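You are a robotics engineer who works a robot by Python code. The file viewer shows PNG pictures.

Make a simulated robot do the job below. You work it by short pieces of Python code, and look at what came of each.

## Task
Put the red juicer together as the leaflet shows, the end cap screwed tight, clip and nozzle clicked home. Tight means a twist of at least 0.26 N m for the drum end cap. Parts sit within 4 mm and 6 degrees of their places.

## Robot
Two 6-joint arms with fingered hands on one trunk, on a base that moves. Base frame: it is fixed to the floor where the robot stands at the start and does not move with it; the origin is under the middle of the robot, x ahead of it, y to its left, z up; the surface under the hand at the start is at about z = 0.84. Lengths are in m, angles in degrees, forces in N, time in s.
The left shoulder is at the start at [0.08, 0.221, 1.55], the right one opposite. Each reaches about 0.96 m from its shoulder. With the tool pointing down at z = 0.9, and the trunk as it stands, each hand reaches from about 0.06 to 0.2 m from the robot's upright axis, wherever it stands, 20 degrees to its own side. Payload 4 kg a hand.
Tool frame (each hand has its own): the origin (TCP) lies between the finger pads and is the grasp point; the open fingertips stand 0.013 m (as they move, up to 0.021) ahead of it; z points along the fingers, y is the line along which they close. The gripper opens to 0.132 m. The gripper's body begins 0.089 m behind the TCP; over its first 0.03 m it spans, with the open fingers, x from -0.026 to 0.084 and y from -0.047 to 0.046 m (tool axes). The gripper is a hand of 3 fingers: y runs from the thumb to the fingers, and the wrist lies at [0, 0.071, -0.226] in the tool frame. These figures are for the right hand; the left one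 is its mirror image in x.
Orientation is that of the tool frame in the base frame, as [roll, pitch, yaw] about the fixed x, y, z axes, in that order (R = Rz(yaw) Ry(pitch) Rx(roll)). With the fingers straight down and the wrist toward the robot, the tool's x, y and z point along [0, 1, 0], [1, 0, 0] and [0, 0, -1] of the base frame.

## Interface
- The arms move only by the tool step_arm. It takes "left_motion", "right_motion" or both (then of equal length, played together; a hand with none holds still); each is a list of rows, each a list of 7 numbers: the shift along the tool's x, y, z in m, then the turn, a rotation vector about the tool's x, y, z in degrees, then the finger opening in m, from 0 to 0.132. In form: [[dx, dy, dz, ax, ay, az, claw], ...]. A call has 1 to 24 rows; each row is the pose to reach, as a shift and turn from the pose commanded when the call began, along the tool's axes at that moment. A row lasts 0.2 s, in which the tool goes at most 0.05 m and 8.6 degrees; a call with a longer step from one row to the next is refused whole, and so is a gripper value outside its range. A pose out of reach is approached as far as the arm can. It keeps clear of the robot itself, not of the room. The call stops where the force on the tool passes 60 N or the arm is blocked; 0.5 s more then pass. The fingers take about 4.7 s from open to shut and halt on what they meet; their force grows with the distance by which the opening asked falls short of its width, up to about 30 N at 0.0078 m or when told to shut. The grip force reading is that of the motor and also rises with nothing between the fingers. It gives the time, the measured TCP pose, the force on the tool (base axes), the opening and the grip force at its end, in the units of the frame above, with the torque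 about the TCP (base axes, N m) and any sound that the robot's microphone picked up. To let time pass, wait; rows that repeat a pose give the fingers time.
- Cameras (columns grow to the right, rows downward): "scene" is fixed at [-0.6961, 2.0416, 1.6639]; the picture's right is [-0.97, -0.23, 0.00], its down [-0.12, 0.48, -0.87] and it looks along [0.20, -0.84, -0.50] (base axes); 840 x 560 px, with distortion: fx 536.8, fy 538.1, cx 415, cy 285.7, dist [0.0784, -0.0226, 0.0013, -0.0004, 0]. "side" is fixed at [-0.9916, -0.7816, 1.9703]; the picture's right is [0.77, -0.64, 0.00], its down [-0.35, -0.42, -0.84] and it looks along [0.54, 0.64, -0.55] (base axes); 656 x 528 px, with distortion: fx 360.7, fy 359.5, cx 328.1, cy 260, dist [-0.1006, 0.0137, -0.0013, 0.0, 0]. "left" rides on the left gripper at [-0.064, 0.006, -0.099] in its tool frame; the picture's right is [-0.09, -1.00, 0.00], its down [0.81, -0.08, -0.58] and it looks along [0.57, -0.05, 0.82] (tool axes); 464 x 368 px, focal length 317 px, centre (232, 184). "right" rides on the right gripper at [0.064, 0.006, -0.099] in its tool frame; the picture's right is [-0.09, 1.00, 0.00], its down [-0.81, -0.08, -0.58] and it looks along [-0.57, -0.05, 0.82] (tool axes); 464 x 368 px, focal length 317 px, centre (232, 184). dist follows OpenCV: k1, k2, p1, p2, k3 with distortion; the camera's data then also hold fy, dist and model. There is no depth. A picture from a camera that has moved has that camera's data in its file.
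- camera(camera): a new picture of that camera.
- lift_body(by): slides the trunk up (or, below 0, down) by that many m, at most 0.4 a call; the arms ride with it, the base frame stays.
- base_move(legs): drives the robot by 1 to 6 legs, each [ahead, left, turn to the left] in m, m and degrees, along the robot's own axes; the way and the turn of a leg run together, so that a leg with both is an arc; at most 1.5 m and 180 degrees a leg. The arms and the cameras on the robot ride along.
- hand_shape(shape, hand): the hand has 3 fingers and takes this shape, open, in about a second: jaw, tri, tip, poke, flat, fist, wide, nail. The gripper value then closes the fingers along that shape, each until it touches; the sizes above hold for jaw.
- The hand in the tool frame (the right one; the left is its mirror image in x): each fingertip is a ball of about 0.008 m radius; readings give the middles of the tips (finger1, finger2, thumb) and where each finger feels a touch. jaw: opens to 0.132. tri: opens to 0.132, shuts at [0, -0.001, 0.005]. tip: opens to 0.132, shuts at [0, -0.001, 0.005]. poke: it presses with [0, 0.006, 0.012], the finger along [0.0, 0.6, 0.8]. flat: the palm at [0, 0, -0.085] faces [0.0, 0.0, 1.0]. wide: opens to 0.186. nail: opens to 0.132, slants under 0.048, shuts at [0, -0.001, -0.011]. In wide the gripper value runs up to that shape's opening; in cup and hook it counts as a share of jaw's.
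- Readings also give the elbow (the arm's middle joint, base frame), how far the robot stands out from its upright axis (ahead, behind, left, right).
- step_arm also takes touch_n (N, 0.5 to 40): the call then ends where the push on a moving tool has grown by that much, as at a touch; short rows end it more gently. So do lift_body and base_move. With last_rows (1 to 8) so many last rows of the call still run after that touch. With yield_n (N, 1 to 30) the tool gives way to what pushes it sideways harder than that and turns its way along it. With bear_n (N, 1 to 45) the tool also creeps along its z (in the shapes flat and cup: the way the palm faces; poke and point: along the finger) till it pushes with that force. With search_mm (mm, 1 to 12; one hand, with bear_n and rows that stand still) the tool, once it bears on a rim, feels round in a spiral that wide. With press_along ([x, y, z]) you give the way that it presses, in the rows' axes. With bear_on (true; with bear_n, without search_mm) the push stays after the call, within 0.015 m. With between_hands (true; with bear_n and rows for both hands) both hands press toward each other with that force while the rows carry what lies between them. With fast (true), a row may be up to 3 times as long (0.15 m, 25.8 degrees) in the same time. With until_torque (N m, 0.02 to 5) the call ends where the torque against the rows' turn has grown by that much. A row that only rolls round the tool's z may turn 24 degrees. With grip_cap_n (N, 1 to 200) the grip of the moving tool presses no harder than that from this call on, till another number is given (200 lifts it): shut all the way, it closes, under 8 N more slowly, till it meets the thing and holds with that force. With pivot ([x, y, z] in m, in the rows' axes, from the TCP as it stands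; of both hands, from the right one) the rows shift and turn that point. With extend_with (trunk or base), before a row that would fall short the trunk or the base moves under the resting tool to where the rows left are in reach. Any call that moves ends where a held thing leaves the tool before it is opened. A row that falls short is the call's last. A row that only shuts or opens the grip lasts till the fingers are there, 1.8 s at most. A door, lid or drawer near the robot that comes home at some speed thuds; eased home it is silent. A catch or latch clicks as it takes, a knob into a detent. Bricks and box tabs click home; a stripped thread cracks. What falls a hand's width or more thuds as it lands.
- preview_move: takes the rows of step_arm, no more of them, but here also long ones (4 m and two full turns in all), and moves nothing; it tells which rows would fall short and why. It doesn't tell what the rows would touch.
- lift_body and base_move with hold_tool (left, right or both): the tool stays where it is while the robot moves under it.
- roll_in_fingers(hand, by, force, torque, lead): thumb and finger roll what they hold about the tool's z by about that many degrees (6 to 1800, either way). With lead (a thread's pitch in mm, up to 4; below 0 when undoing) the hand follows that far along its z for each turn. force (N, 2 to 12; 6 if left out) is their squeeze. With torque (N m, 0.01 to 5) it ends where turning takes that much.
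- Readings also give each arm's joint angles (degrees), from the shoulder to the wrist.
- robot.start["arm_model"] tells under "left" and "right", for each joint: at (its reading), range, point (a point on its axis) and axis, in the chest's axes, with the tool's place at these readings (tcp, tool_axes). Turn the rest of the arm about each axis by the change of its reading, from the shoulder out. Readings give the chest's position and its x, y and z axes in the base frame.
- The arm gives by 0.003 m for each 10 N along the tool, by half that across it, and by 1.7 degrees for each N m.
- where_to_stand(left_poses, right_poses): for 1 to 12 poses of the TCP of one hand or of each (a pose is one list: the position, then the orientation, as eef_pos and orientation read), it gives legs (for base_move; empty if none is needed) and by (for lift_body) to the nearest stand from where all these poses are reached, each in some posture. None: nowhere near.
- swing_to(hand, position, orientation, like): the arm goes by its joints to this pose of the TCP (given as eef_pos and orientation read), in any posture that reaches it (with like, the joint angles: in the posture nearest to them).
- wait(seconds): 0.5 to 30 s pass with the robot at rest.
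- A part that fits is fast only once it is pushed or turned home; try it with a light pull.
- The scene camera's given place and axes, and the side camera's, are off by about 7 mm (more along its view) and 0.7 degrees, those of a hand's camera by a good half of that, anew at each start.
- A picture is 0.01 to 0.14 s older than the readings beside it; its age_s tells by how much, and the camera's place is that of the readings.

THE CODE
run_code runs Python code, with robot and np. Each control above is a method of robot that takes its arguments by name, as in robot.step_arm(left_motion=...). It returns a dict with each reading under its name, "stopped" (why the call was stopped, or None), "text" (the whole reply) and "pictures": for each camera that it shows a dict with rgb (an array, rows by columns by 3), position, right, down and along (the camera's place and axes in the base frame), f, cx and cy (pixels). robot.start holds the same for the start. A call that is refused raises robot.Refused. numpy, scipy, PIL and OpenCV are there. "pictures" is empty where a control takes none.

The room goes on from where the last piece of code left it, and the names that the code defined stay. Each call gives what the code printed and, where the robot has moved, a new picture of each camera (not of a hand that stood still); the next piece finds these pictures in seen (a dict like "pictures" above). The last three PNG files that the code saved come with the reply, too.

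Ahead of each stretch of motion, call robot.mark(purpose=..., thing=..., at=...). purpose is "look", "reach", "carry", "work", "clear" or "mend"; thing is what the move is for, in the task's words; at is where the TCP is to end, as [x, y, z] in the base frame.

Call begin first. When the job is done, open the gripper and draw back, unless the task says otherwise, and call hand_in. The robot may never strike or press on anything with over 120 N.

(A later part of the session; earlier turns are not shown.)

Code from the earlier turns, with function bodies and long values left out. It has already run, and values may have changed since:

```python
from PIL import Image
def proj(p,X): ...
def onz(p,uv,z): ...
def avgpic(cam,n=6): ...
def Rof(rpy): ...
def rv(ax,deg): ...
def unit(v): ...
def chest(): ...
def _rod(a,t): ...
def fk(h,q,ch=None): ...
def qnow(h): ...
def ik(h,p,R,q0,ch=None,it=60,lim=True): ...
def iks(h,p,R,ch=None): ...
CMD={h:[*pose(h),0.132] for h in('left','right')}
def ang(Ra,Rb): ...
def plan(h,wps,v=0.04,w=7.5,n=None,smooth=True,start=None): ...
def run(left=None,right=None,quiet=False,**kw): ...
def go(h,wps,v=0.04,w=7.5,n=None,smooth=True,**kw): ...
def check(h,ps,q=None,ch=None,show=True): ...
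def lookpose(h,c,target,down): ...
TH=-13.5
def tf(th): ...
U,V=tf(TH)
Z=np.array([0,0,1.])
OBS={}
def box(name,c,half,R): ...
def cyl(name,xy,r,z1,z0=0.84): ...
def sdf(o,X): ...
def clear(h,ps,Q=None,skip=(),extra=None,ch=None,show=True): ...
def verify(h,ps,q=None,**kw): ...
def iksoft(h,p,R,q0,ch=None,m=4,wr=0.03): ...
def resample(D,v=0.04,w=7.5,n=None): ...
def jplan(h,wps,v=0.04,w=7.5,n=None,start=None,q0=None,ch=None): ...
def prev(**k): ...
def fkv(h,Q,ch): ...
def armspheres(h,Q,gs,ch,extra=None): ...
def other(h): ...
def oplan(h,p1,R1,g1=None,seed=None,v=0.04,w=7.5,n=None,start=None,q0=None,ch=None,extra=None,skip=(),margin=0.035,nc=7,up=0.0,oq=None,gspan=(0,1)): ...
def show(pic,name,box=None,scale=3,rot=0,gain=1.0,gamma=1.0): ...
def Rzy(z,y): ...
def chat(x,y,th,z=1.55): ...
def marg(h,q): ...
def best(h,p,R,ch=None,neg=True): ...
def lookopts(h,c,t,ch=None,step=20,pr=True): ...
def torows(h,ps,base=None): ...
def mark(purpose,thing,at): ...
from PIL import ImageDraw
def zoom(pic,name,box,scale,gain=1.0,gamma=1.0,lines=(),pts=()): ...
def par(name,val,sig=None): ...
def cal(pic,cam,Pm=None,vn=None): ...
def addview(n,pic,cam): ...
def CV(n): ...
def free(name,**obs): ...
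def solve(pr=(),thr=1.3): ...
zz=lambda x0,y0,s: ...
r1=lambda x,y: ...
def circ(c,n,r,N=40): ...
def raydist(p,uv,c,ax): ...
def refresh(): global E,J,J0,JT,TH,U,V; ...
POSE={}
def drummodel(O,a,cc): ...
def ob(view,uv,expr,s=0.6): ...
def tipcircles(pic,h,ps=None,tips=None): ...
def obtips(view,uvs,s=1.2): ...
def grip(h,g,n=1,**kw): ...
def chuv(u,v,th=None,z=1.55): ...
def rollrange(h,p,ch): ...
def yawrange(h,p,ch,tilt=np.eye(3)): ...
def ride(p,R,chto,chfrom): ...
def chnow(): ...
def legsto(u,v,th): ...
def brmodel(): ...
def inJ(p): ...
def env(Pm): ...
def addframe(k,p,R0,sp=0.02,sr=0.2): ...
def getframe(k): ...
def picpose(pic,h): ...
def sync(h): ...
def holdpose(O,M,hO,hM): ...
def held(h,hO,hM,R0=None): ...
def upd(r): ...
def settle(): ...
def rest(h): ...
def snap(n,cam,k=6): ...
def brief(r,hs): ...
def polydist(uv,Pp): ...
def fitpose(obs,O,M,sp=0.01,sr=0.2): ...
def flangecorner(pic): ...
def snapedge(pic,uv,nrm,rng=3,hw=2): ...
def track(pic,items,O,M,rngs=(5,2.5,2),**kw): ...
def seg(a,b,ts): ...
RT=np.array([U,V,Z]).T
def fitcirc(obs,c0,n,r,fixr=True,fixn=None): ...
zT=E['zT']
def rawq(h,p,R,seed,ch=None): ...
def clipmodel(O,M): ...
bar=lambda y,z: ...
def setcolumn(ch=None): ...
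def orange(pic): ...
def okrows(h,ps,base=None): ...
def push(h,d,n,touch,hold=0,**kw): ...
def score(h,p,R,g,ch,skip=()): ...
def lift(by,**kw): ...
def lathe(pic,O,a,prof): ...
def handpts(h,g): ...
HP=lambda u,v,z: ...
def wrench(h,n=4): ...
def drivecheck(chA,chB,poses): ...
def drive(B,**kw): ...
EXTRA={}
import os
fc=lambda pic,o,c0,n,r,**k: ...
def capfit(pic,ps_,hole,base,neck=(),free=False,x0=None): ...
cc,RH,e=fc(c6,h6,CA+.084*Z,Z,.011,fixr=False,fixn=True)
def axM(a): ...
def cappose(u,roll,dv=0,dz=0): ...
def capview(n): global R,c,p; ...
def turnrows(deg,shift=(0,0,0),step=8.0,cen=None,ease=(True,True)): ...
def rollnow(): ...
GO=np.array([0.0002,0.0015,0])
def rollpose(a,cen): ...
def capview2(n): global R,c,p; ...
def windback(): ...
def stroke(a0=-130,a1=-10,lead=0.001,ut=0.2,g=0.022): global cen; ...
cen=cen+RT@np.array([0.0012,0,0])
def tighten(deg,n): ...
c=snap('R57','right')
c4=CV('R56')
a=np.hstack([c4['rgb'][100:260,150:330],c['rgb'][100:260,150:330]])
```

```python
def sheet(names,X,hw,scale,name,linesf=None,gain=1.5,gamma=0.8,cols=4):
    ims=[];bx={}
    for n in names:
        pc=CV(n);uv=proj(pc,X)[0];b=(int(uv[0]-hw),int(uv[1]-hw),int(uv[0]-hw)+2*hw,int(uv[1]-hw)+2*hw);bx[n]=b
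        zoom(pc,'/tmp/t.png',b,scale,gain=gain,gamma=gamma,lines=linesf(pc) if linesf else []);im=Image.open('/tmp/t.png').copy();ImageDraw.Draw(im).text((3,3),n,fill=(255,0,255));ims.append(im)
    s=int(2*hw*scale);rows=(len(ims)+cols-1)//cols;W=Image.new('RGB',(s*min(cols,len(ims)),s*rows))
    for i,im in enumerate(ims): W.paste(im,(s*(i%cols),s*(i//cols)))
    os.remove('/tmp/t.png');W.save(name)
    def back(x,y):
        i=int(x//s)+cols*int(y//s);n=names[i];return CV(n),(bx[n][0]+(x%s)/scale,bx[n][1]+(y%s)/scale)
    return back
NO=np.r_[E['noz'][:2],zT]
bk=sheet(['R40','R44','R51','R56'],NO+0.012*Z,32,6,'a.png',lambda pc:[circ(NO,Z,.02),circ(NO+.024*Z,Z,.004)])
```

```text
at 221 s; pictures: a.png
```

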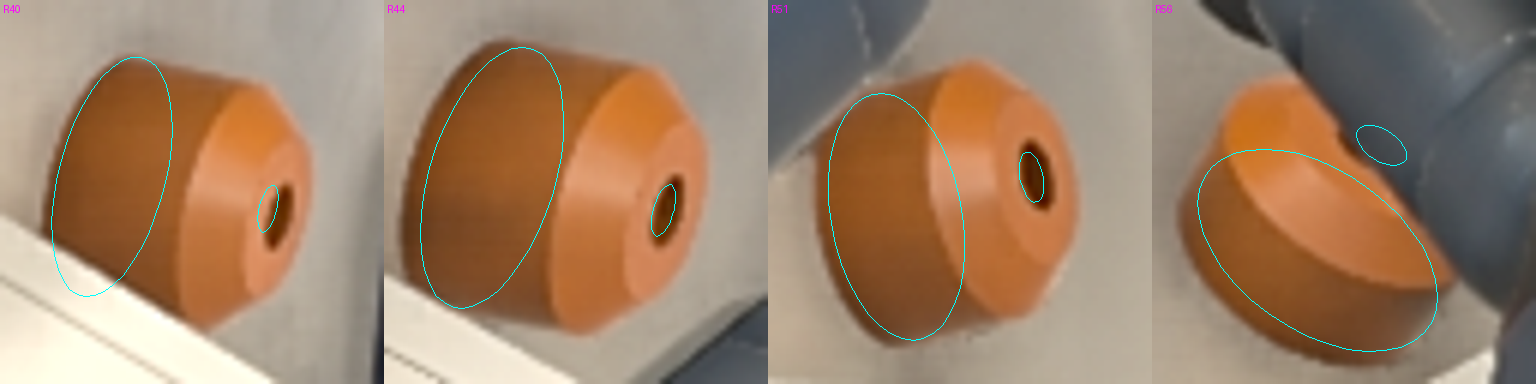

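```python
box('capd',J(0.11,0,0),[0.024,0.04,0.04],RT);box('capn',J(0.15,0,0),[0.022,0.022,0.022],RT);OBS.pop('screen',None);OBS.pop('auger',None)
EXTRA['right']=None;ch=chnow()
for yaw in range(-180,91,15):
    R_=Rof([180,0,TH+yaw]);o=[]
    for dz in (0.017,0.06,0.1):
        s=score('right',NO+dz*Z,R_,0.06,ch,skip=('nozzle',));o.append(None if s is None else (list(s[0].astype(int)),s[2],s[3][0],s[3][2]))
    print(yaw,*[None if x is None else ([int(a) for a in x[0]],)+x[1:] for x in o],sep=' | ')
```

```text
-180 | ([-50, 47, 12, -20, -94, -28], 'leaflet', -0.015, 'fing') | ([-50, 36, 42, -22, -111, -35], 'leaflet', -0.007, 'fing') | None
-165 | ([-51, 38, 30, -28, -97, -43], 'leaflet', -0.002, 'fing') | ([-51, 33, 47, -29, -108, -49], 'leaflet', -0.01, 'fing') | ([-51, 31, 57, -31, -115, -53], 'leaflet', 0.0, 'fing')
-150 | ([-52, 33, 39, -34, -94, -56], 'chute', -0.006, 'fore') | ([-52, 29, 53, -35, -102, -62], 'leaflet', -0.008, 'fing') | ([-52, 28, 62, -36, -109, -67], 'leaflet', -0.003, 'fing')
-135 | ([-53, 28, 47, -38, -89, -69], 'chute', -0.014, 'fore') | ([-53, 26, 59, -38, -96, -75], 'chute', -0.003, 'fore') | ([-53, 25, 67, -39, -101, -80], 'leaflet', 0.001, 'fing')
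-120 | ([-53, 24, 54, -40, -81, -82], 'chute', -0.012, 'fore') | ([-53, 22, 65, -40, -88, -88], 'chute', -0.005, 'fore') | ([-53, 21, 72, -40, -93, -92], 'leaflet', 0.013, 'fing')
-105 | ([-53, 20, 60, -40, -73, -95], 'chute', -0.015, 'fore') | ([-53, 19, 70, -39, -79, -100], 'chute', -0.007, 'fore') | ([-53, 18, 77, -38, -85, -105], 'chute', 0.014, 'fore')
-90 | ([-52, 17, 65, -38, -64, -109], 'chute', -0.01, 'wrist') | ([-52, 16, 74, -36, -71, -114], 'chute', -0.005, 'wrist') | ([-52, 15, 81, -35, -76, -118], 'chute', 0.014, 'wrist')
-75 | ([-51, 15, 68, -32, -56, -125], 'leaflet', -0.006, 'body') | ([-51, 13, 77, -29, -63, -130], 'chute', -0.005, 'wrist') | ([-51, 13, 84, -28, -69, -133], 'chute', 0.018, 'wrist')
-60 | ([-49, 13, 71, -22, -49, -145], 'leaflet', -0.02, 'body') | ([-49, 12, 80, -20, -56, -148], 'leaflet', 0.001, 'body') | ([-49, 11, 87, -18, -62, -151], 'leaflet', 0.02, 'body')
-45 | ([-47, 12, 72, -8, -45, -167], 'leaflet', -0.017, 'body') | ([-47, 11, 81, -7, -52, -169], 'leaflet', -0.011, 'body') | ([-47, 11, 88, -7, -59, -170], 'leaflet', 0.008, 'body')
-30 | ([-44, 12, 72, 8, -45, 168], 'leaflet', -0.007, 'fing') | ([-44, 11, 81, 7, -52, 169], 'leaflet', -0.005, 'body') | ([-44, 11, 88, 6, -59, 170], 'leaflet', 0.004, 'body')
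-15 | ([-42, 13, 71, 22, -49, 145], 'leaflet', -0.013, 'fing') | ([-42, 12, 80, 20, -56, 148], 'leaflet', -0.007, 'fing') | ([-42, 11, 87, 18, -62, 151], 'leaflet', 0.008, 'fing')
0 | ([-40, 14, 68, 32, -56, 126], 'leaflet', -0.012, 'fing') | ([-40, 13, 77, 30, -62, 130], 'leaflet', -0.012, 'fing') | ([-40, 13, 84, 28, -68, 134], 'leaflet', 0.001, 'fing')
15 | ([-39, 17, 65, 38, -64, 110], 'leaflet', -0.011, 'fing') | ([-39, 16, 74, 36, -71, 115], 'leaflet', -0.011, 'fing') | ([-39, 15, 81, 35, -76, 119], 'leaflet', -0.004, 'fing')
30 | ([-38, 20, 60, 41, -73, 95], 'leaflet', -0.007, 'wrist') | ([-38, 19, 70, 39, -79, 101], 'leaflet', -0.012, 'fing') | ([-38, 18, 77, 39, -85, 105], 'leaflet', -0.003, 'fing')
45 | ([-37, 24, 54, 41, -81, 82], 'leaflet', -0.024, 'wrist') | ([-37, 22, 65, 40, -88, 88], 'leaflet', -0.004, 'fing') | ([-37, 21, 73, 40, -93, 92], 'leaflet', -0.004, 'fing')
60 | ([-38, 28, 47, 39, -88, 70], 'leaflet', -0.025, 'wrist') | ([-38, 26, 59, 39, -96, 75], 'leaflet', -0.004, 'wrist') | ([-38, 25, 68, 39, -101, 80], 'leaflet', 0.003, 'fing')
75 | ([-38, 33, 39, 34, -94, 57], 'leaflet', -0.022, 'wrist') | ([-38, 29, 53, 35, -102, 62], 'leaflet', -0.009, 'wrist') | ([-38, 28, 62, 36, -109, 67], 'leaflet', 0.017, 'fing')
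90 | ([-40, 38, 30, 28, -97, 43], 'leaflet', 0.001, 'wrist') | ([-40, 33, 47, 30, -108, 49], 'leaflet', 0.013, 'wrist') | ([-40, 31, 57, 31, -115, 54], 'leaflet', 0.031, 'fing')
at 221 s; pictures: none, as the robot has not moved
```

```python
def scanq(h,p,R_,g,ch,seed,skip=(),extra=None):
    q,e=ik(h,p,R_,np.array(seed,float),ch)
    if e>1e-3: return None
    cl=clear(h,[(p,R_,g)],[q],ch=ch,show=False,skip=('table',)+tuple(skip),extra=extra);ks=sorted(cl,key=lambda k:cl[k][0])[:3]
    return cl[ks[0]][0],q.round(0).tolist(),[(k,cl[k][0],cl[k][2]) for k in ks]
for dzt in (0,0.06):
  chh=(ch[0]+dzt*Z,ch[1])
  for tl in (6,12,18):
    out=[]
    for yaw in range(-150,-50,10):
        for az in range(0,360,20):
            lean=np.cos(np.radians(az))*U+np.sin(np.radians(az))*V
            R_=rv(np.cross(Z,lean),tl)@Rof([180,0,TH+yaw])
            s=scanq('right',NO+0.012*Z-0.005*R_[:,2],R_,0.054,chh,[-52,20,60,-38,-70,-100],skip=('nozzle',))
            if s: out.append((s[0],yaw,az,s[1],s[2]))
    out.sort(key=lambda x:-x[0]);print(dzt,tl);[print('  ',o) for o in out[:3]]
```

```text
0 6
   (0.011, -150, 120, [-51.0, 42.0, 22.0, -32.0, -90.0, -57.0], [('leaflet', 0.011, 'fing'), ('chute', 0.013, 'fore'), ('motor', 0.018, 'wrist')])
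   (0.011, -150, 140, [-52.0, 47.0, 12.0, -33.0, -87.0, -53.0], [('leaflet', 0.011, 'fing'), ('motor', 0.012, 'wrist'), ('chute', 0.012, 'fore')])
   (0.009, -150, 100, [-50.0, 39.0, 29.0, -30.0, -92.0, -59.0], [('leaflet', 0.009, 'fing'), ('chute', 0.015, 'fore'), ('motor', 0.022, 'wrist')])
0 12
   (0.017, -130, 100, [-49.0, 35.0, 36.0, -31.0, -85.0, -80.0], [('leaflet', 0.017, 'body'), ('chute', 0.02, 'fore'), ('motor', 0.028, 'wrist')])
   (0.017, -120, 100, [-49.0, 32.0, 43.0, -31.0, -81.0, -90.0], [('chute', 0.017, 'fore'), ('leaflet', 0.019, 'body'), ('motor', 0.024, 'wrist')])
   (0.015, -140, 100, [-49.0, 41.0, 25.0, -30.0, -87.0, -70.0], [('leaflet', 0.015, 'body'), ('chute', 0.026, 'fore'), ('motor', 0.034, 'wrist')])
0 18
   (0.019, -130, 100, [-47.0, 45.0, 17.0, -28.0, -79.0, -81.0], [('leaflet', 0.019, 'body'), ('motor', 0.04, 'fing'), ('chute', 0.041, 'fore')])
   (0.012, -110, 140, [-52.0, 47.0, 12.0, -38.0, -72.0, -91.0], [('motor', 0.012, 'wrist'), ('chute', 0.012, 'fore'), ('leaflet', 0.021, 'body')])
   (0.009, -120, 100, [-47.0, 37.0, 33.0, -27.0, -80.0, -92.0], [('leaflet', 0.009, 'body'), ('chute', 0.035, 'fore'), ('motor', 0.042, 'fing')])
0.06 6
   (0.009, -120, 60, [-50.0, 31.0, 33.0, -37.0, -67.0, -76.0], [('leaflet', 0.009, 'body'), ('chute', 0.01, 'fore'), ('motor', 0.011, 'wrist')])
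   (0.009, -120, 80, [-51.0, 35.0, 26.0, -38.0, -67.0, -75.0], [('motor', 0.009, 'wrist'), ('chute', 0.011, 'fore'), ('leaflet', 0.013, 'body')])
   (0.009, -110, 80, [-50.0, 30.0, 35.0, -38.0, -63.0, -86.0], [('chute', 0.009, 'fore'), ('motor', 0.011, 'wrist'), ('leaflet', 0.016, 'body')])
0.06 12
   (0.011, -120, 80, [-48.0, 42.0, 13.0, -34.0, -61.0, -78.0], [('leaflet', 0.011, 'body'), ('motor', 0.03, 'wrist'), ('chute', 0.034, 'fore')])
   (0.007, -110, 80, [-48.0, 33.0, 31.0, -32.0, -61.0, -90.0], [('leaflet', 0.007, 'body'), ('chute', 0.03, 'fore'), ('motor', 0.031, 'wrist')])
   (0.004, -110, 60, [-47.0, 27.0, 40.0, -31.0, -61.0, -91.0], [('leaflet', 0.004, 'body'), ('chute', 0.031, 'fore'), ('motor', 0.035, 'wrist')])
0.06 18
   (0.009, -60, 160, [-51.0, 37.0, 22.0, -31.0, -44.0, -136.0], [('motor', 0.009, 'wrist'), ('leaflet', 0.009, 'body'), ('chute', 0.012, 'fore')])
   (0.003, -60, 100, [-43.0, 28.0, 38.0, -4.0, -43.0, -155.0], [('leaflet', 0.003, 'body'), ('capd', 0.061, 'fing'), ('chute', 0.068, 'fore')])
   (0.003, -60, 140, [-48.0, 36.0, 24.0, -21.0, -43.0, -143.0], [('leaflet', 0.003, 'body'), ('motor', 0.031, 'wrist'), ('chute', 0.032, 'fore')])
at 221 s; pictures: none, as the robot has not moved
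```

```python
for k in('motor','bracket','clip','chute','drum'):
    o=OBS[k];print(k,inJ(o[1]),o[2])
sc=cal(avgpic('scene'),'scene');sd=cal(avgpic('side'),'side')
def armlines(pc,h,q=None):
    pts=fk(h,qnow(h) if q is None else q)[2];A=[pts[4]]+[pts[3]+(pts[4]-pts[3])*t for t in np.linspace(0,.8,5)]+[pts[2]]
    return [circ(a,a-pc['position'],r_) for a,r_ in zip(A,[.06]+[.05]*5+[.07])]
zoom(sc,'a.png',(110,60,350,200),6,gain=1.5,gamma=0.7,lines=armlines(sc,'left'))
zoom(sd,'b.png',(480,230,600,350),7,gain=1.5,gamma=0.7,lines=armlines(sd,'right'))
c4=CV('R48');zoom(c4,'c.png',(280,0,464,130),6,gain=1.5,gamma=0.7,lines=armlines(c4,'left'))
```

```text
motor [-0.074  0.    -0.052] [0.074 0.061 0.1  ]
bracket [ 0.005  0.    -0.005] [0.006 0.048 0.045]
clip [0.005 0.    0.058] [0.006 0.016 0.018]
chute [ 0.049 -0.     0.057] [0.021 0.057]
drum [0.05 0.   0.  ] [0.05  0.031 0.031]
at 221 s; pictures: a.png, b.png, c.png
```

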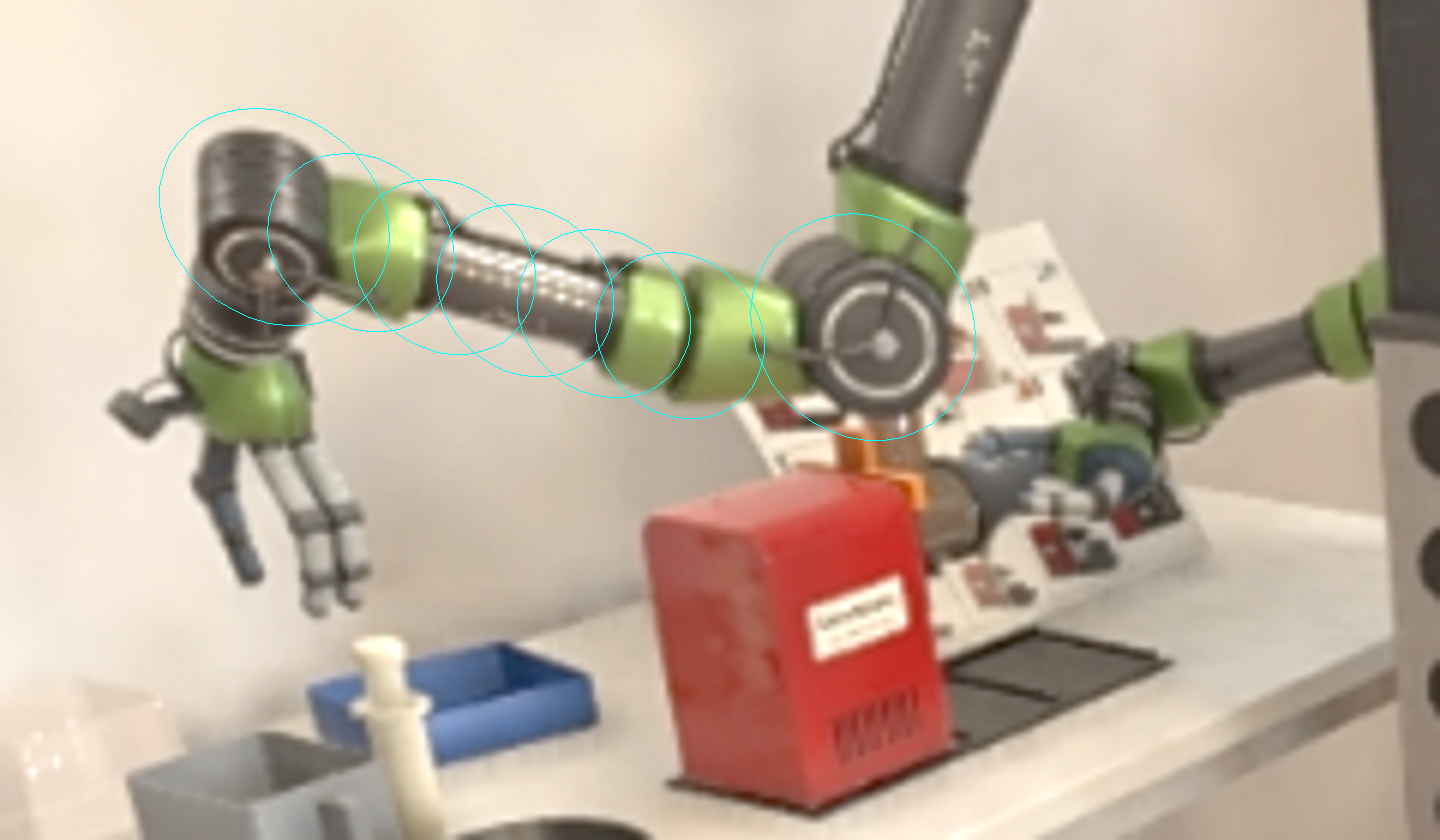

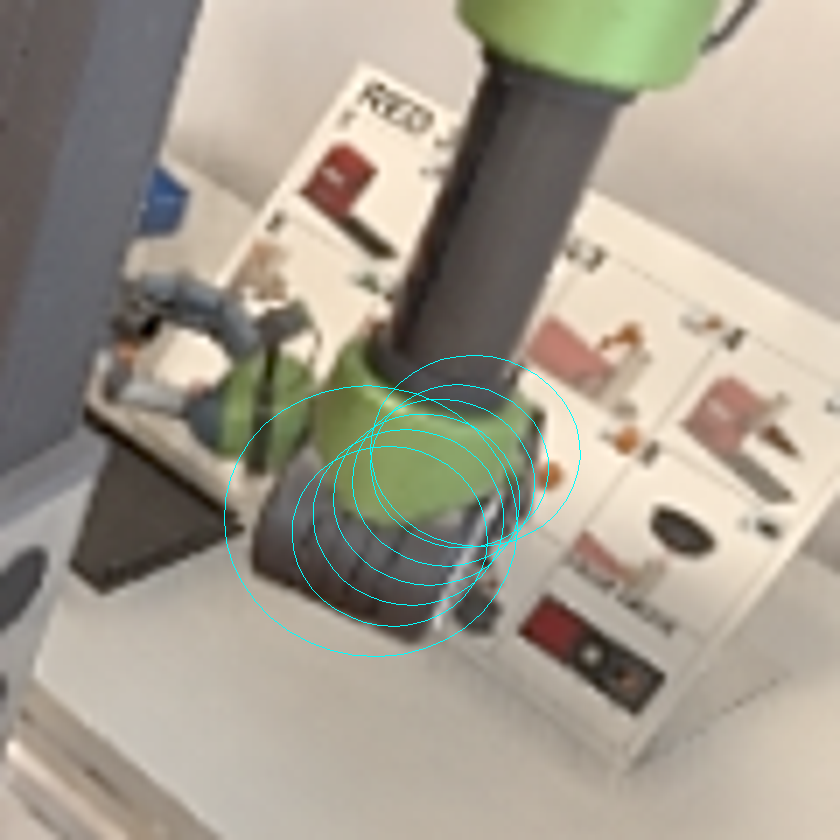

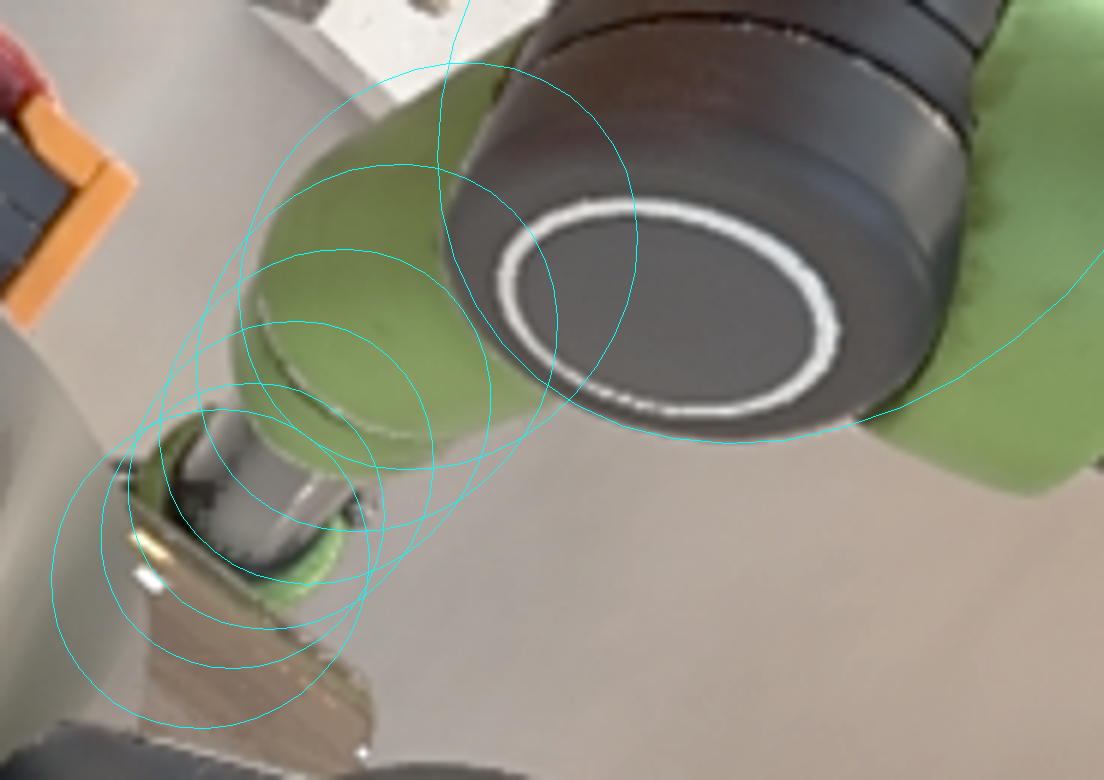

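```python
def clr2(h,p,R_,g,ch,seed,skip=(),extra=None):
    q,e=ik(h,p,R_,np.array(seed,float),ch)
    if e>1e-3: return None
    S=handpts(h,g);X=p+S[:,:3]@R_.T;rad=S[:,3];tags=['fing']*21+['body']*6
    pts=fk(h,q,ch)[2];fa=unit(pts[4]-pts[2]);ax=unit(np.cross(fa,R_[:,2]))
    A=[pts[4]+ax*s for s in(-.02,0,.02)]+[pts[4]-fa*s for s in(.04,.07,.1,.13,.16,.2,.24,.28)]
    X=np.r_[X,A];rad=np.r_[rad,[.045]*3,.04,.04,.035,.032,.032,.04,.042,.042];tags+=['wrist']*3+['fore']*8
    res={}
    for k,o in OBS.items():
        if k in skip or k=='table': continue
        d=sdf(o,X)-rad;j=d.argmin();res[k]=(round(float(d[j]),3),tags[j])
    ks=sorted(res,key=lambda k:res[k][0])[:3];return res[ks[0]][0],q.round(0).tolist(),[(k,*res[k]) for k in ks]
for dzt in (0,0.03):
  chh=(ch[0]+dzt*Z,ch[1])
  for tx in (0,3,6):
    out=[]
    for yaw in range(-140,-80,5):
        for ty in (-4,0,4,8,12):
            R_=Rof([180,0,TH+yaw])@rv([1,0,0],-tx)@rv([0,1,0],ty)
            s=clr2('right',NO+0.012*Z-0.005*R_[:,2],R_,0.054,chh,[-52,20,60,-38,-70,-100],skip=('nozzle',))
            if s: out.append((s[0],yaw,ty,(RT.T@-R_[:,2]).round(2).tolist(),s[1],s[2]))
    out.sort(key=lambda x:-x[0]);print(dzt,tx);[print('  ',o) for o in out[:4]]
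```

```text
0 0
   (0.014, -140, 8, [-0.09, 0.11, 0.99], [-52.0, 41.0, 24.0, -35.0, -88.0, -65.0], [('motor', 0.014, 'wrist'), ('leaflet', 0.02, 'fing'), ('chute', 0.026, 'fore')])
   (0.01, -135, 8, [-0.1, 0.1, 0.99], [-52.0, 39.0, 29.0, -36.0, -87.0, -70.0], [('motor', 0.01, 'wrist'), ('chute', 0.019, 'fore'), ('leaflet', 0.024, 'body')])
   (0.007, -140, 4, [-0.04, 0.05, 1.0], [-52.0, 34.0, 37.0, -36.0, -90.0, -66.0], [('motor', 0.007, 'wrist'), ('chute', 0.013, 'fore'), ('leaflet', 0.016, 'fing')])
   (0.006, -130, 8, [-0.11, 0.09, 0.99], [-52.0, 36.0, 33.0, -38.0, -86.0, -75.0], [('motor', 0.006, 'wrist'), ('chute', 0.012, 'fore'), ('bracket', 0.024, 'wrist')])
0 3
   (0.02, -130, 12, [-0.13, 0.17, 0.98], [-51.0, 44.0, 19.0, -35.0, -82.0, -75.0], [('motor', 0.02, 'wrist'), ('leaflet', 0.028, 'body'), ('chute', 0.034, 'fore')])
   (0.019, -135, 8, [-0.06, 0.14, 0.99], [-51.0, 37.0, 33.0, -34.0, -87.0, -73.0], [('motor', 0.019, 'wrist'), ('leaflet', 0.019, 'body'), ('chute', 0.026, 'fore')])
   (0.017, -140, 8, [-0.05, 0.14, 0.99], [-50.0, 38.0, 30.0, -33.0, -88.0, -69.0], [('leaflet', 0.017, 'body'), ('motor', 0.023, 'wrist'), ('chute', 0.031, 'fore')])
   (0.015, -130, 8, [-0.07, 0.13, 0.99], [-51.0, 35.0, 36.0, -35.0, -86.0, -77.0], [('motor', 0.015, 'wrist'), ('chute', 0.021, 'fore'), ('leaflet', 0.022, 'body')])
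0 6
   (0.025, -125, 12, [-0.11, 0.2, 0.97], [-50.0, 39.0, 28.0, -34.0, -82.0, -83.0], [('motor', 0.025, 'wrist'), ('leaflet', 0.027, 'body'), ('chute', 0.034, 'fore')])
   (0.024, -130, 12, [-0.09, 0.21, 0.97], [-50.0, 41.0, 25.0, -33.0, -83.0, -79.0], [('leaflet', 0.024, 'body'), ('motor', 0.03, 'wrist'), ('chute', 0.04, 'fore')])
   (0.021, -135, 12, [-0.07, 0.22, 0.97], [-49.0, 43.0, 20.0, -31.0, -83.0, -74.0], [('leaflet', 0.021, 'body'), ('motor', 0.035, 'fing'), ('chute', 0.047, 'fore')])
   (0.021, -125, 8, [-0.05, 0.16, 0.98], [-50.0, 33.0, 40.0, -34.0, -84.0, -84.0], [('motor', 0.021, 'wrist'), ('leaflet', 0.021, 'body'), ('chute', 0.026, 'fore')])
0.03 0
   (0.004, -135, 4, [-0.05, 0.05, 1.0], [-52.0, 40.0, 21.0, -38.0, -79.0, -63.0], [('motor', 0.004, 'wrist'), ('chute', 0.016, 'fore'), ('leaflet', 0.019, 'body')])
   (0.002, -130, 4, [-0.05, 0.04, 1.0], [-53.0, 36.0, 27.0, -39.0, -79.0, -68.0], [('motor', 0.002, 'wrist'), ('chute', 0.009, 'fore'), ('bracket', 0.016, 'wrist')])
   (0.001, -140, 0, [0.0, 0.0, 1.0], [-53.0, 35.0, 31.0, -37.0, -83.0, -60.0], [('motor', 0.001, 'wrist'), ('chute', 0.006, 'fore'), ('leaflet', 0.011, 'fing')])
   (-0.0, -135, 0, [0.0, 0.0, 1.0], [-53.0, 32.0, 35.0, -39.0, -82.0, -64.0], [('motor', -0.0, 'wrist'), ('chute', 0.002, 'fore'), ('bracket', 0.012, 'wrist')])
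0.03 3
   (0.013, -135, 4, [-0.01, 0.09, 1.0], [-51.0, 37.0, 28.0, -35.0, -80.0, -67.0], [('motor', 0.013, 'wrist'), ('leaflet', 0.014, 'body'), ('chute', 0.022, 'fore')])
   (0.012, -140, 4, [-0.0, 0.09, 1.0], [-51.0, 39.0, 23.0, -34.0, -81.0, -62.0], [('leaflet', 0.012, 'body'), ('motor', 0.016, 'wrist'), ('chute', 0.027, 'fore')])
   (0.012, -125, 8, [-0.08, 0.12, 0.99], [-52.0, 42.0, 17.0, -38.0, -74.0, -73.0], [('motor', 0.012, 'wrist'), ('leaflet', 0.024, 'body'), ('chute', 0.025, 'fore')])
   (0.01, -130, 4, [-0.02, 0.08, 1.0], [-51.0, 35.0, 31.0, -37.0, -79.0, -71.0], [('motor', 0.01, 'wrist'), ('leaflet', 0.016, 'body'), ('chute', 0.017, 'fore')])
0.03 6
   (0.021, -125, 8, [-0.05, 0.16, 0.98], [-50.0, 40.0, 22.0, -35.0, -74.0, -77.0], [('motor', 0.021, 'wrist'), ('leaflet', 0.021, 'body'), ('chute', 0.032, 'fore')])
   (0.018, -130, 8, [-0.04, 0.17, 0.98], [-50.0, 45.0, 12.0, -34.0, -72.0, -71.0], [('leaflet', 0.018, 'body'), ('motor', 0.025, 'wrist'), ('bracket', 0.04, 'wrist')])
   (0.018, -120, 8, [-0.07, 0.16, 0.98], [-51.0, 37.0, 27.0, -36.0, -74.0, -82.0], [('motor', 0.018, 'wrist'), ('leaflet', 0.024, 'body'), ('chute', 0.027, 'fore')])
   (0.015, -120, 4, [-0.01, 0.13, 0.99], [-50.0, 31.0, 39.0, -35.0, -75.0, -83.0], [('motor', 0.015, 'wrist'), ('leaflet', 0.016, 'body'), ('chute', 0.02, 'fore')])
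at 221 s; pictures: none, as the robot has not moved
```

```python
Rn=Rof([180,0,TH-131])@rv([1,0,0],-3.5)@rv([0,1,0],9)
NO=J(0.0556,0.141,0);NO[2]=zT
pgn=NO+0.0122*Z-0.005*Rn[:,2]-0.001*Rn[:,1]
for d in (0,0.02,0.045):
    print(clr2('right',pgn+d*Z-d*0.1*U,Rn,0.056,ch,[-52,20,60,-38,-70,-100],skip=('nozzle',)))
ppn=pgn+0.045*Z-0.0045*U
p0,R0,g0=CMD['right']
s1=plan('right',[(p0+0.034*U,R0@rv(Z,-25),0.056)],n=4,start=(p0,R0,0.052));Q=verify('right',s1,skip=('capn',))
s2=oplan('right',ppn,Rn,0.058,seed=[-51,33,40,-34,-90,-80],start=s1[-1],q0=Q[-1],margin=0.035,up=0.06,nc=8)
print([inJ(x[0]).round(3).tolist() for x in s2[::2]])
q=Q[-1]
for x in s2[::2]:
    s=clr2('right',*x,ch,q);q=s[1];print(s)
```

```text
(0.019, [-51.0, 37.0, 33.0, -35.0, -86.0, -77.0], [('motor', 0.019, 'wrist'), ('leaflet', 0.021, 'body'), ('chute', 0.026, 'fore')])
(0.024, [-51.0, 34.0, 41.0, -34.0, -90.0, -80.0], [('leaflet', 0.024, 'body'), ('chute', 0.03, 'fore'), ('motor', 0.031, 'fing')])
(0.022, [-51.0, 33.0, 48.0, -35.0, -95.0, -83.0], [('leaflet', 0.022, 'fing'), ('motor', 0.029, 'fing'), ('chute', 0.038, 'fore')])
rows 4 maxerr 0.0000 at 2 qmin [ -11.  -19.   89.   62. -106.  -51.] qmax [  -5.  -15.   96.   74. -103.  -34.] end [  -5.  -19.   96.   62. -103.  -51.] maxstep 7.0
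clear {'drum': (0.049, 0, 'fing'), 'capd': (0.015, 0, 'fing')}
rows 19 maxerr 0.0000 at 7 qmin [ -51.  -17.   47.  -35. -109.  -83.] qmax [ -5.  35.  96.  59. -95. -50.] end [-51.  33.  48. -35. -95. -83.] maxstep 6.0
clear {'motor': (0.029, 18, 'fing'), 'leaflet': (0.022, 18, 'fing'), 'nozzle': (0.027, 18, 'fing'), 'bracket': (0.038, 18, 'fing'), 'chute': (0.017, 18, 'fore'), 'capd': (0.034, 5, 'fing'), 'capn': (0.008, 0, 'fing')}
[[0.191, 0.011, -0.006], [0.186, 0.048, -0.022], [0.161, 0.077, -0.026], [0.116, 0.099, -0.017], [0.058, 0.111, -0.007], [0.013, 0.119, -0.01], [-0.001, 0.129, -0.026], [0.006, 0.14, -0.048], [0.027, 0.147, -0.072], [0.051, 0.142, -0.09]]
(0.008, [-5.0, -18.0, 96.0, 59.0, -103.0, -52.0], [('capn', 0.008, 'fing'), ('capd', 0.043, 'fing'), ('drum', 0.077, 'fing')])
(0.025, [-8.0, -12.0, 96.0, 48.0, -103.0, -53.0], [('capn', 0.025, 'fing'), ('capd', 0.037, 'fing'), ('leaflet', 0.051, 'wrist')])
(0.037, [-14.0, -7.0, 97.0, 37.0, -102.0, -52.0], [('capd', 0.037, 'fing'), ('leaflet', 0.041, 'wrist'), ('capn', 0.043, 'fing')])
(0.037, [-24.0, 2.0, 95.0, 26.0, -105.0, -50.0], [('leaflet', 0.037, 'wrist'), ('capd', 0.039, 'fing'), ('capn', 0.045, 'body')])
(0.036, [-33.0, 12.0, 88.0, 15.0, -108.0, -50.0], [('leaflet', 0.036, 'body'), ('capd', 0.036, 'body'), ('motor', 0.043, 'fing')])
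(0.034, [-41.0, 22.0, 77.0, 3.0, -109.0, -54.0], [('motor', 0.034, 'fing'), ('leaflet', 0.034, 'fing'), ('capd', 0.045, 'body')])
(0.035, [-45.0, 29.0, 66.0, -8.0, -106.0, -63.0], [('leaflet', 0.035, 'fing'), ('motor', 0.036, 'fing'), ('capd', 0.051, 'body')])
(0.035, [-47.0, 33.0, 56.0, -18.0, -101.0, -72.0], [('leaflet', 0.035, 'fing'), ('motor', 0.038, 'fing'), ('nozzle', 0.056, 'fing')])
(0.032, [-49.0, 35.0, 48.0, -28.0, -96.0, -80.0], [('leaflet', 0.032, 'fing'), ('motor', 0.037, 'fing'), ('nozzle', 0.038, 'fing')])
(0.022, [-51.0, 33.0, 48.0, -35.0, -95.0, -83.0], [('leaflet', 0.022, 'fing'), ('nozzle', 0.027, 'fing'), ('motor', 0.029, 'fing')])
at 221 s; pictures: none, as the robot has not moved
```

```python
s1=plan('right',[(p0+0.040*U,R0@rv(Z,-22),0.056)],n=3,start=(p0,R0,0.052));Q=verify('right',s1,skip=('capn',))
s2=oplan('right',ppn,Rn,0.058,seed=[-51,33,40,-34,-90,-80],start=s1[-1],q0=Q[-1],margin=0.037,up=0.06,nc=8)
mark('clear','drum end cap',s1[-1][0])
r=run(right=[(p0,R0,0.052)])
r=run(right=s1)
c=snap('R58','right');print(inJ(POSE['R58'][0]))
zoom(c,'b.png',(120,0,360,220),4,gain=1.8,gamma=0.7,lines=[circ(J(0.087+h,0,0),U,r_) for h,r_ in((.004,.04),(.074,.0215),(.084,RH))])
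mark('reach','nozzle',pgn)
r=run(right=s2)
c=snap('R59','right');p,R=POSE['R59'];print(inJ(p))
zoom(c,'a.png',(140,20,330,200),5,gain=1.5,gamma=0.7,lines=[circ(NO,Z,.0215),circ(NO+.019*Z,Z,.0215),circ(NO+.026*Z,Z,.005)])
```

```text
rows 3 maxerr 0.0000 at 2 qmin [  -9.  -19.   90.   63. -106.  -50.] qmax [  -4.  -16.   95.   72. -106.  -36.] end [  -4.  -19.   95.   63. -106.  -50.] maxstep 7.0
clear {'capd': (0.022, 0, 'fing')}
rows 19 maxerr 0.0000 at 7 qmin [ -51.  -17.   47.  -35. -109.  -83.] qmax [ -3.  35.  97.  60. -95. -49.] end [-51.  33.  48. -35. -95. -83.] maxstep 6.0
clear {'motor': (0.029, 18, 'fing'), 'leaflet': (0.022, 18, 'fing'), 'nozzle': (0.027, 18, 'fing'), 'bracket': (0.038, 18, 'fing'), 'chute': (0.017, 18, 'fore'), 'capd': (0.037, 5, 'fing'), 'capn': (0.014, 0, 'fing')}
right pJ [ 0.1542 -0.0003 -0.0013] F [-0.1 -0.1 -0.6] M [-0.01 -0.03  0.01] w 0.0513 gf 0.0 q [ -12.  -15.   88.   76. -106.  -31.]
  t 221.8 stopped None {}
right pJ [ 0.1947 -0.0004 -0.0006] F [ 0.7 -0.6 -0.1] M [-0.    0.01  0.04] w 0.0558 gf 0.1 q [  -4.  -20.   96.   63. -105.  -50.]
  t 222.9 stopped None {}
[ 0.1962 -0.0015  0.0002]
right pJ [ 0.0501  0.1428 -0.0887] F [ 0.5  0.9 -0.1] M [0.02 0.01 0.05] w 0.0569 gf 0.1 q [-51.  31.  51. -35. -96. -84.]
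  t 227.2 stopped None {}
[ 0.0507  0.1426 -0.089 ]
at 227 s; pictures: scene, right, side, b.png, a.png
```

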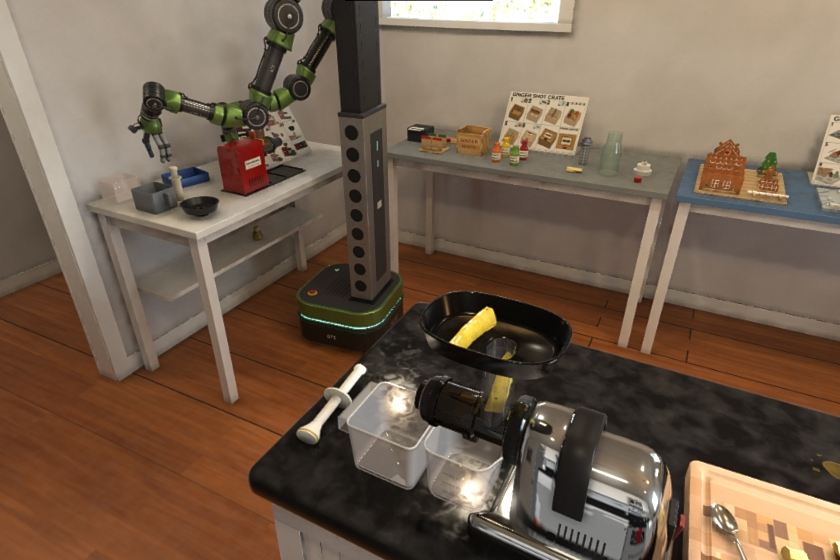

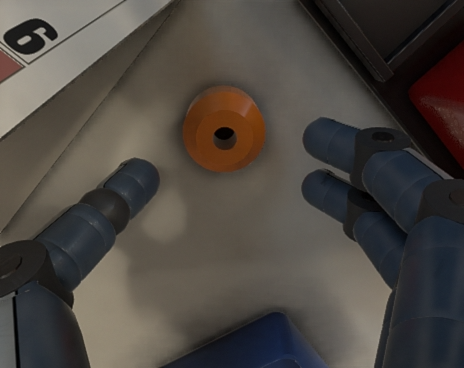

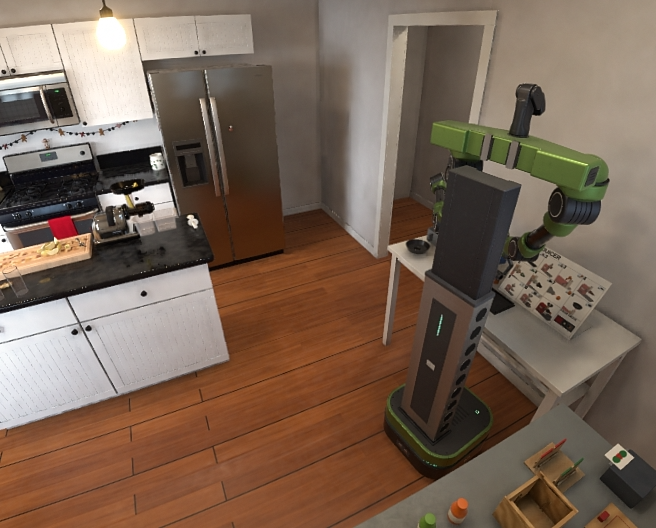

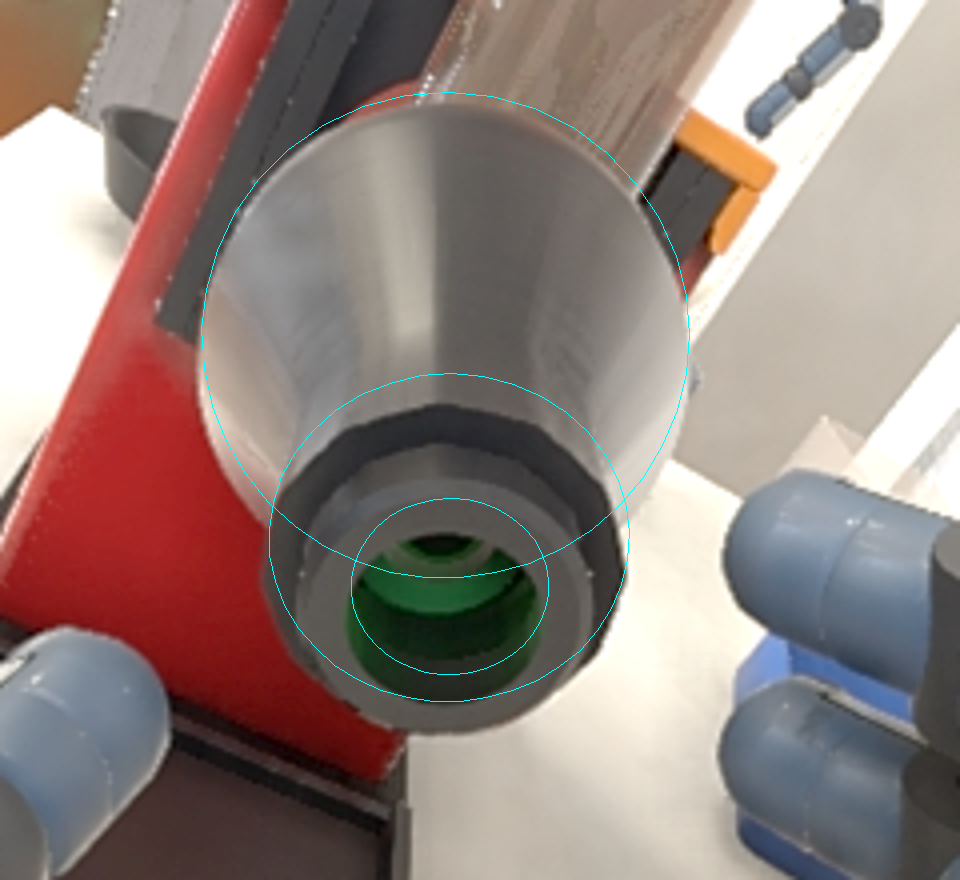

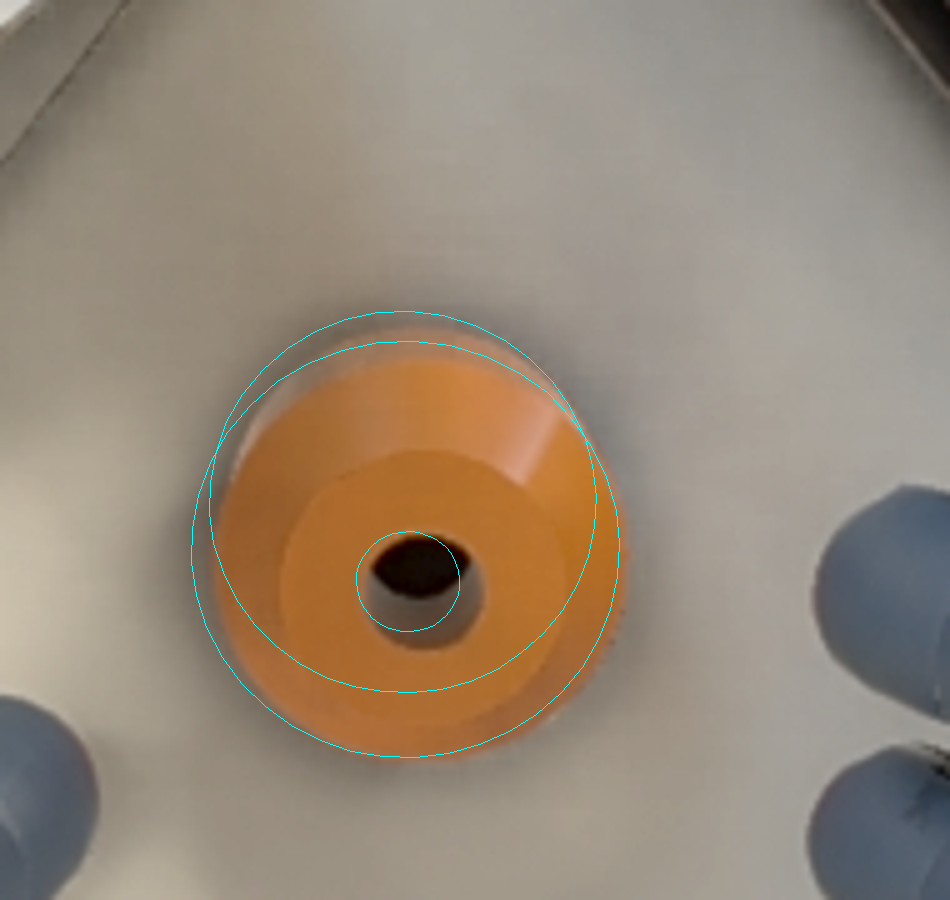

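```python
print([inJ(onz(c,uv,zT)) for uv in((165,22),(100,103),(10,218))])
f=zz(140,20,5)
nh=[f(368,590),f(486,590),f(427,534),f(427,650)];nt=[f(282,590),f(567,585),f(425,449),f(425,726)];ns=[f(213,565),f(631,560),f(420,358),f(425,765)]
for nm,o,h in(('hole',nh,.026),('top',nt,.026),('sh',ns,.019),('sh',ns,.017)):
    cc,rr,e=fc(c,o,NO+h*Z,Z,.02,fixr=False,fixn=True);print(nm,h,inJ(cc),round(rr,4),e)
print('plate',[inJ(onz(c,uv,zT+z)) for uv,z in(((386,80),.012),((330,25),.005),((420,122),.005))])
```

```text
[array([ 0.109 ,  0.1233, -0.1517]), array([ 0.1097,  0.1772, -0.1517]), array([ 0.1098,  0.274 , -0.1517])]
hole 0.026 [ 0.0535  0.1405 -0.1257] 0.0058 0.1
top 0.026 [ 0.0537  0.1406 -0.1257] 0.0139 0.1
sh 0.019 [ 0.0536  0.1408 -0.1327] 0.0211 0.1
sh 0.017 [ 0.0531  0.1412 -0.1347] 0.0214 0.1
plate [array([ 0.0122,  0.0664, -0.1397]), array([ 0.0507,  0.0691, -0.1467]), array([-0.0242,  0.0641, -0.1467])]
at 227 s; pictures: none, as the robot has not moved
```

```python
o=OBS['leaflet'];box('prop',o[1]+o[3]@np.array([-0.209,-0.05,-0.075]),[0.002,0.10,0.075],o[3])
NO=J(0.0536,0.1407,0);NO[2]=zT
off=CMD['right'][0]-POSE['R59'][0];print(RT.T@off)
pgn=NO+0.0122*Z-0.005*Rn[:,2]-0.001*Rn[:,1]
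print(clr2('right',pgn,Rn,0.054,ch,[-52,20,60,-38,-70,-100],skip=('nozzle',)))
ps=plan('right',[(pgn+off+0.018*Z,Rn,0.056),(pgn+off,Rn,0.053)],v=0.015)
print(clr2('right',pgn+0.018*Z,Rn,0.056,ch,[-52,20,60,-38,-70,-100],skip=('nozzle',)))
r=run(right=ps,touch_n=5)
c=snap('R60','right');p,R=POSE['R60'];print(inJ(p),inJ(pgn))
nO=Rn.T@(NO-pgn);na=Rn.T@-Z
def nozlines(p,R,O=None,a=None):
    O=nO if O is None else O;a=na if a is None else a
    return [circ(p+R@(O-a*h),R@a,r_) for h,r_ in((0,.0211),(.019,.0211),(.026,.0139),(.026,.0058))]
zoom(c,'a.png',(130,80,350,250),5,gain=1.5,gamma=0.7,lines=nozlines(p,R))
```

```text
[ 0.0007 -0.0001 -0.0006]
(0.009, [-51.0, 37.0, 32.0, -35.0, -85.0, -76.0], [('prop', 0.009, 'fing'), ('motor', 0.019, 'wrist'), ('leaflet', 0.023, 'body')])
(0.009, [-51.0, 34.0, 40.0, -34.0, -90.0, -80.0], [('prop', 0.009, 'fing'), ('leaflet', 0.024, 'body'), ('chute', 0.029, 'fore')])
right pJ [ 0.0525  0.1423 -0.1337] F [-0.7 -0.2  0. ] M [0.   0.03 0.01] w 0.0533 gf 0.1 q [-51.  35.  36. -35. -87. -77.]
  t 229.5 stopped None {}
[ 0.0537  0.1412 -0.1339] [ 0.0539  0.1422 -0.1346]
at 229 s; pictures: scene, right, side, a.png
```

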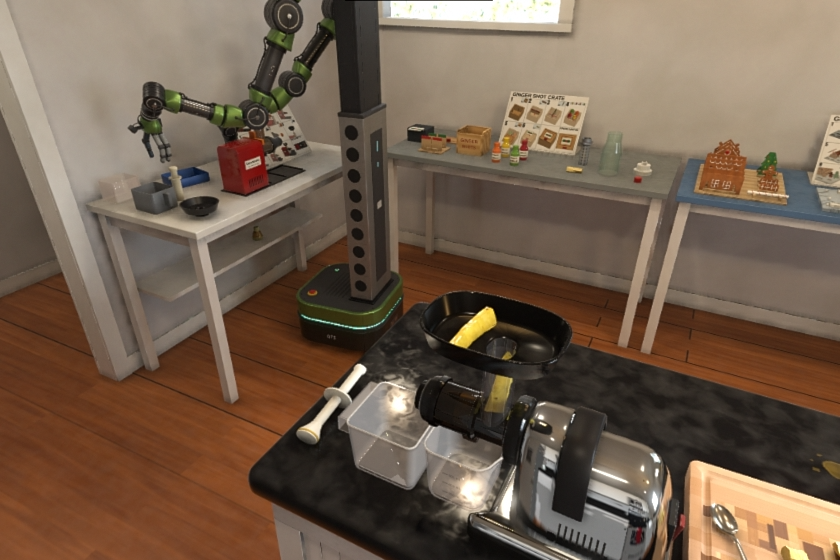

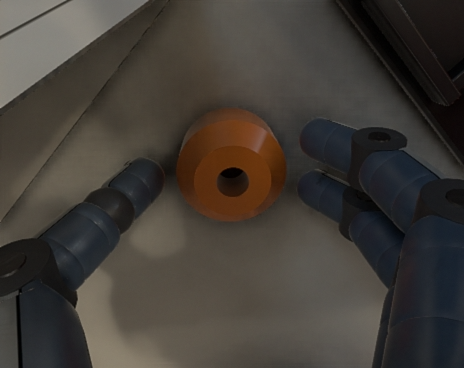

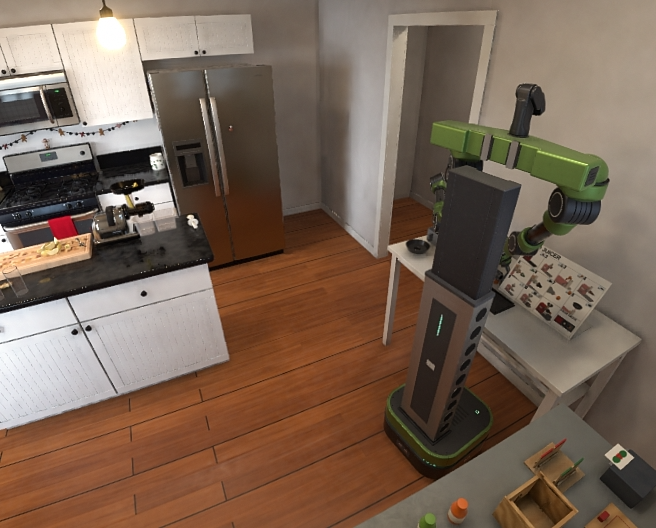

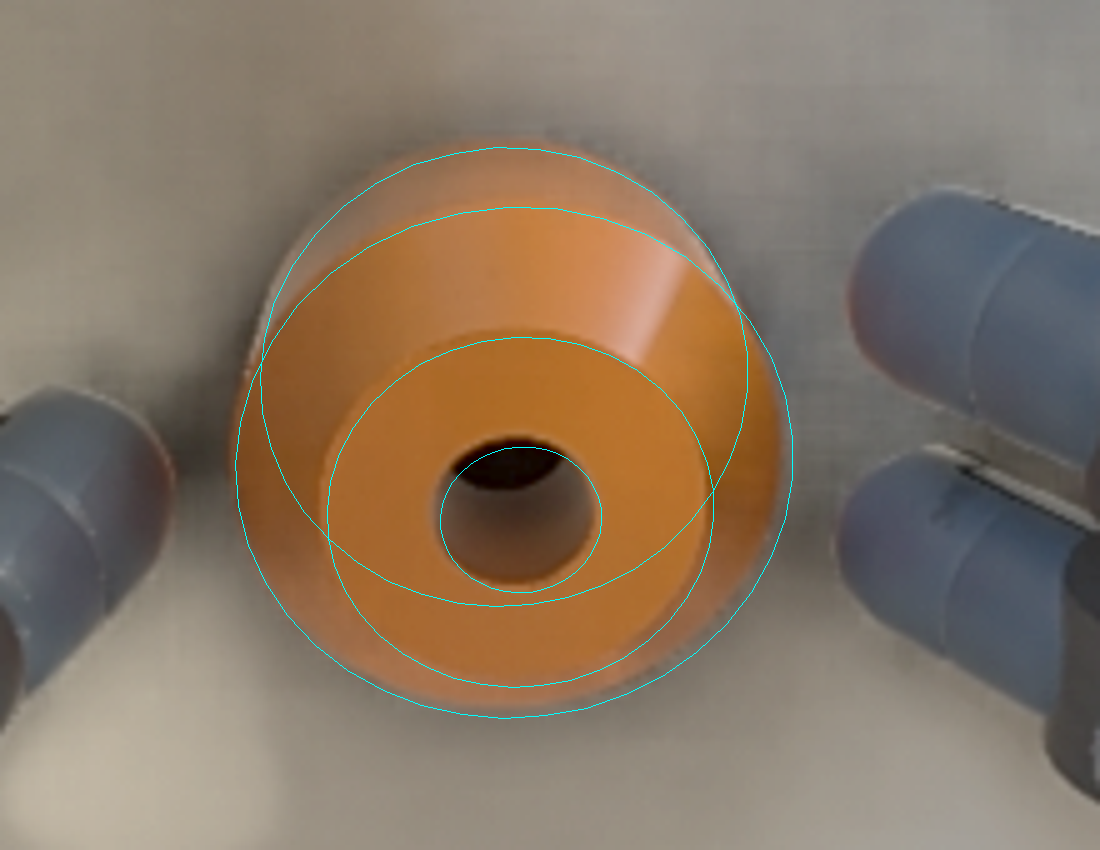

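```python
p0,R0,_=CMD['right']
r=run(right=[(p0-0.0005*Z,R0,0.028)]*2);print(r['right_fingertips'])
c=snap('R61','right');p,R=POSE['R61'];print(inJ(p))
zoom(c,'a.png',(130,80,350,250),5,gain=1.5,gamma=0.7,lines=nozlines(p,R))
```

```text
right pJ [ 0.0515  0.1438 -0.1344] F [-0.1 -0.2  0.3] M [-0.02 -0.01 -0.03] w 0.0362 gf 21.3 q [-51.  35.  36. -35. -87. -77.]
  t 230.8 stopped None {'right_touch': [[0.0103, 0.0204, 0.0042], [-0.0083, 0.02, 0.0049], [0.0016, -0.0183, 0.0042]]}
[[0.0124, 0.026, 0.0049], [-0.0118, 0.0238, 0.004], [-0.0001, -0.0232, 0.0025]]
[ 0.0548  0.1427 -0.1345]
at 231 s; pictures: scene, right, side, a.png
```

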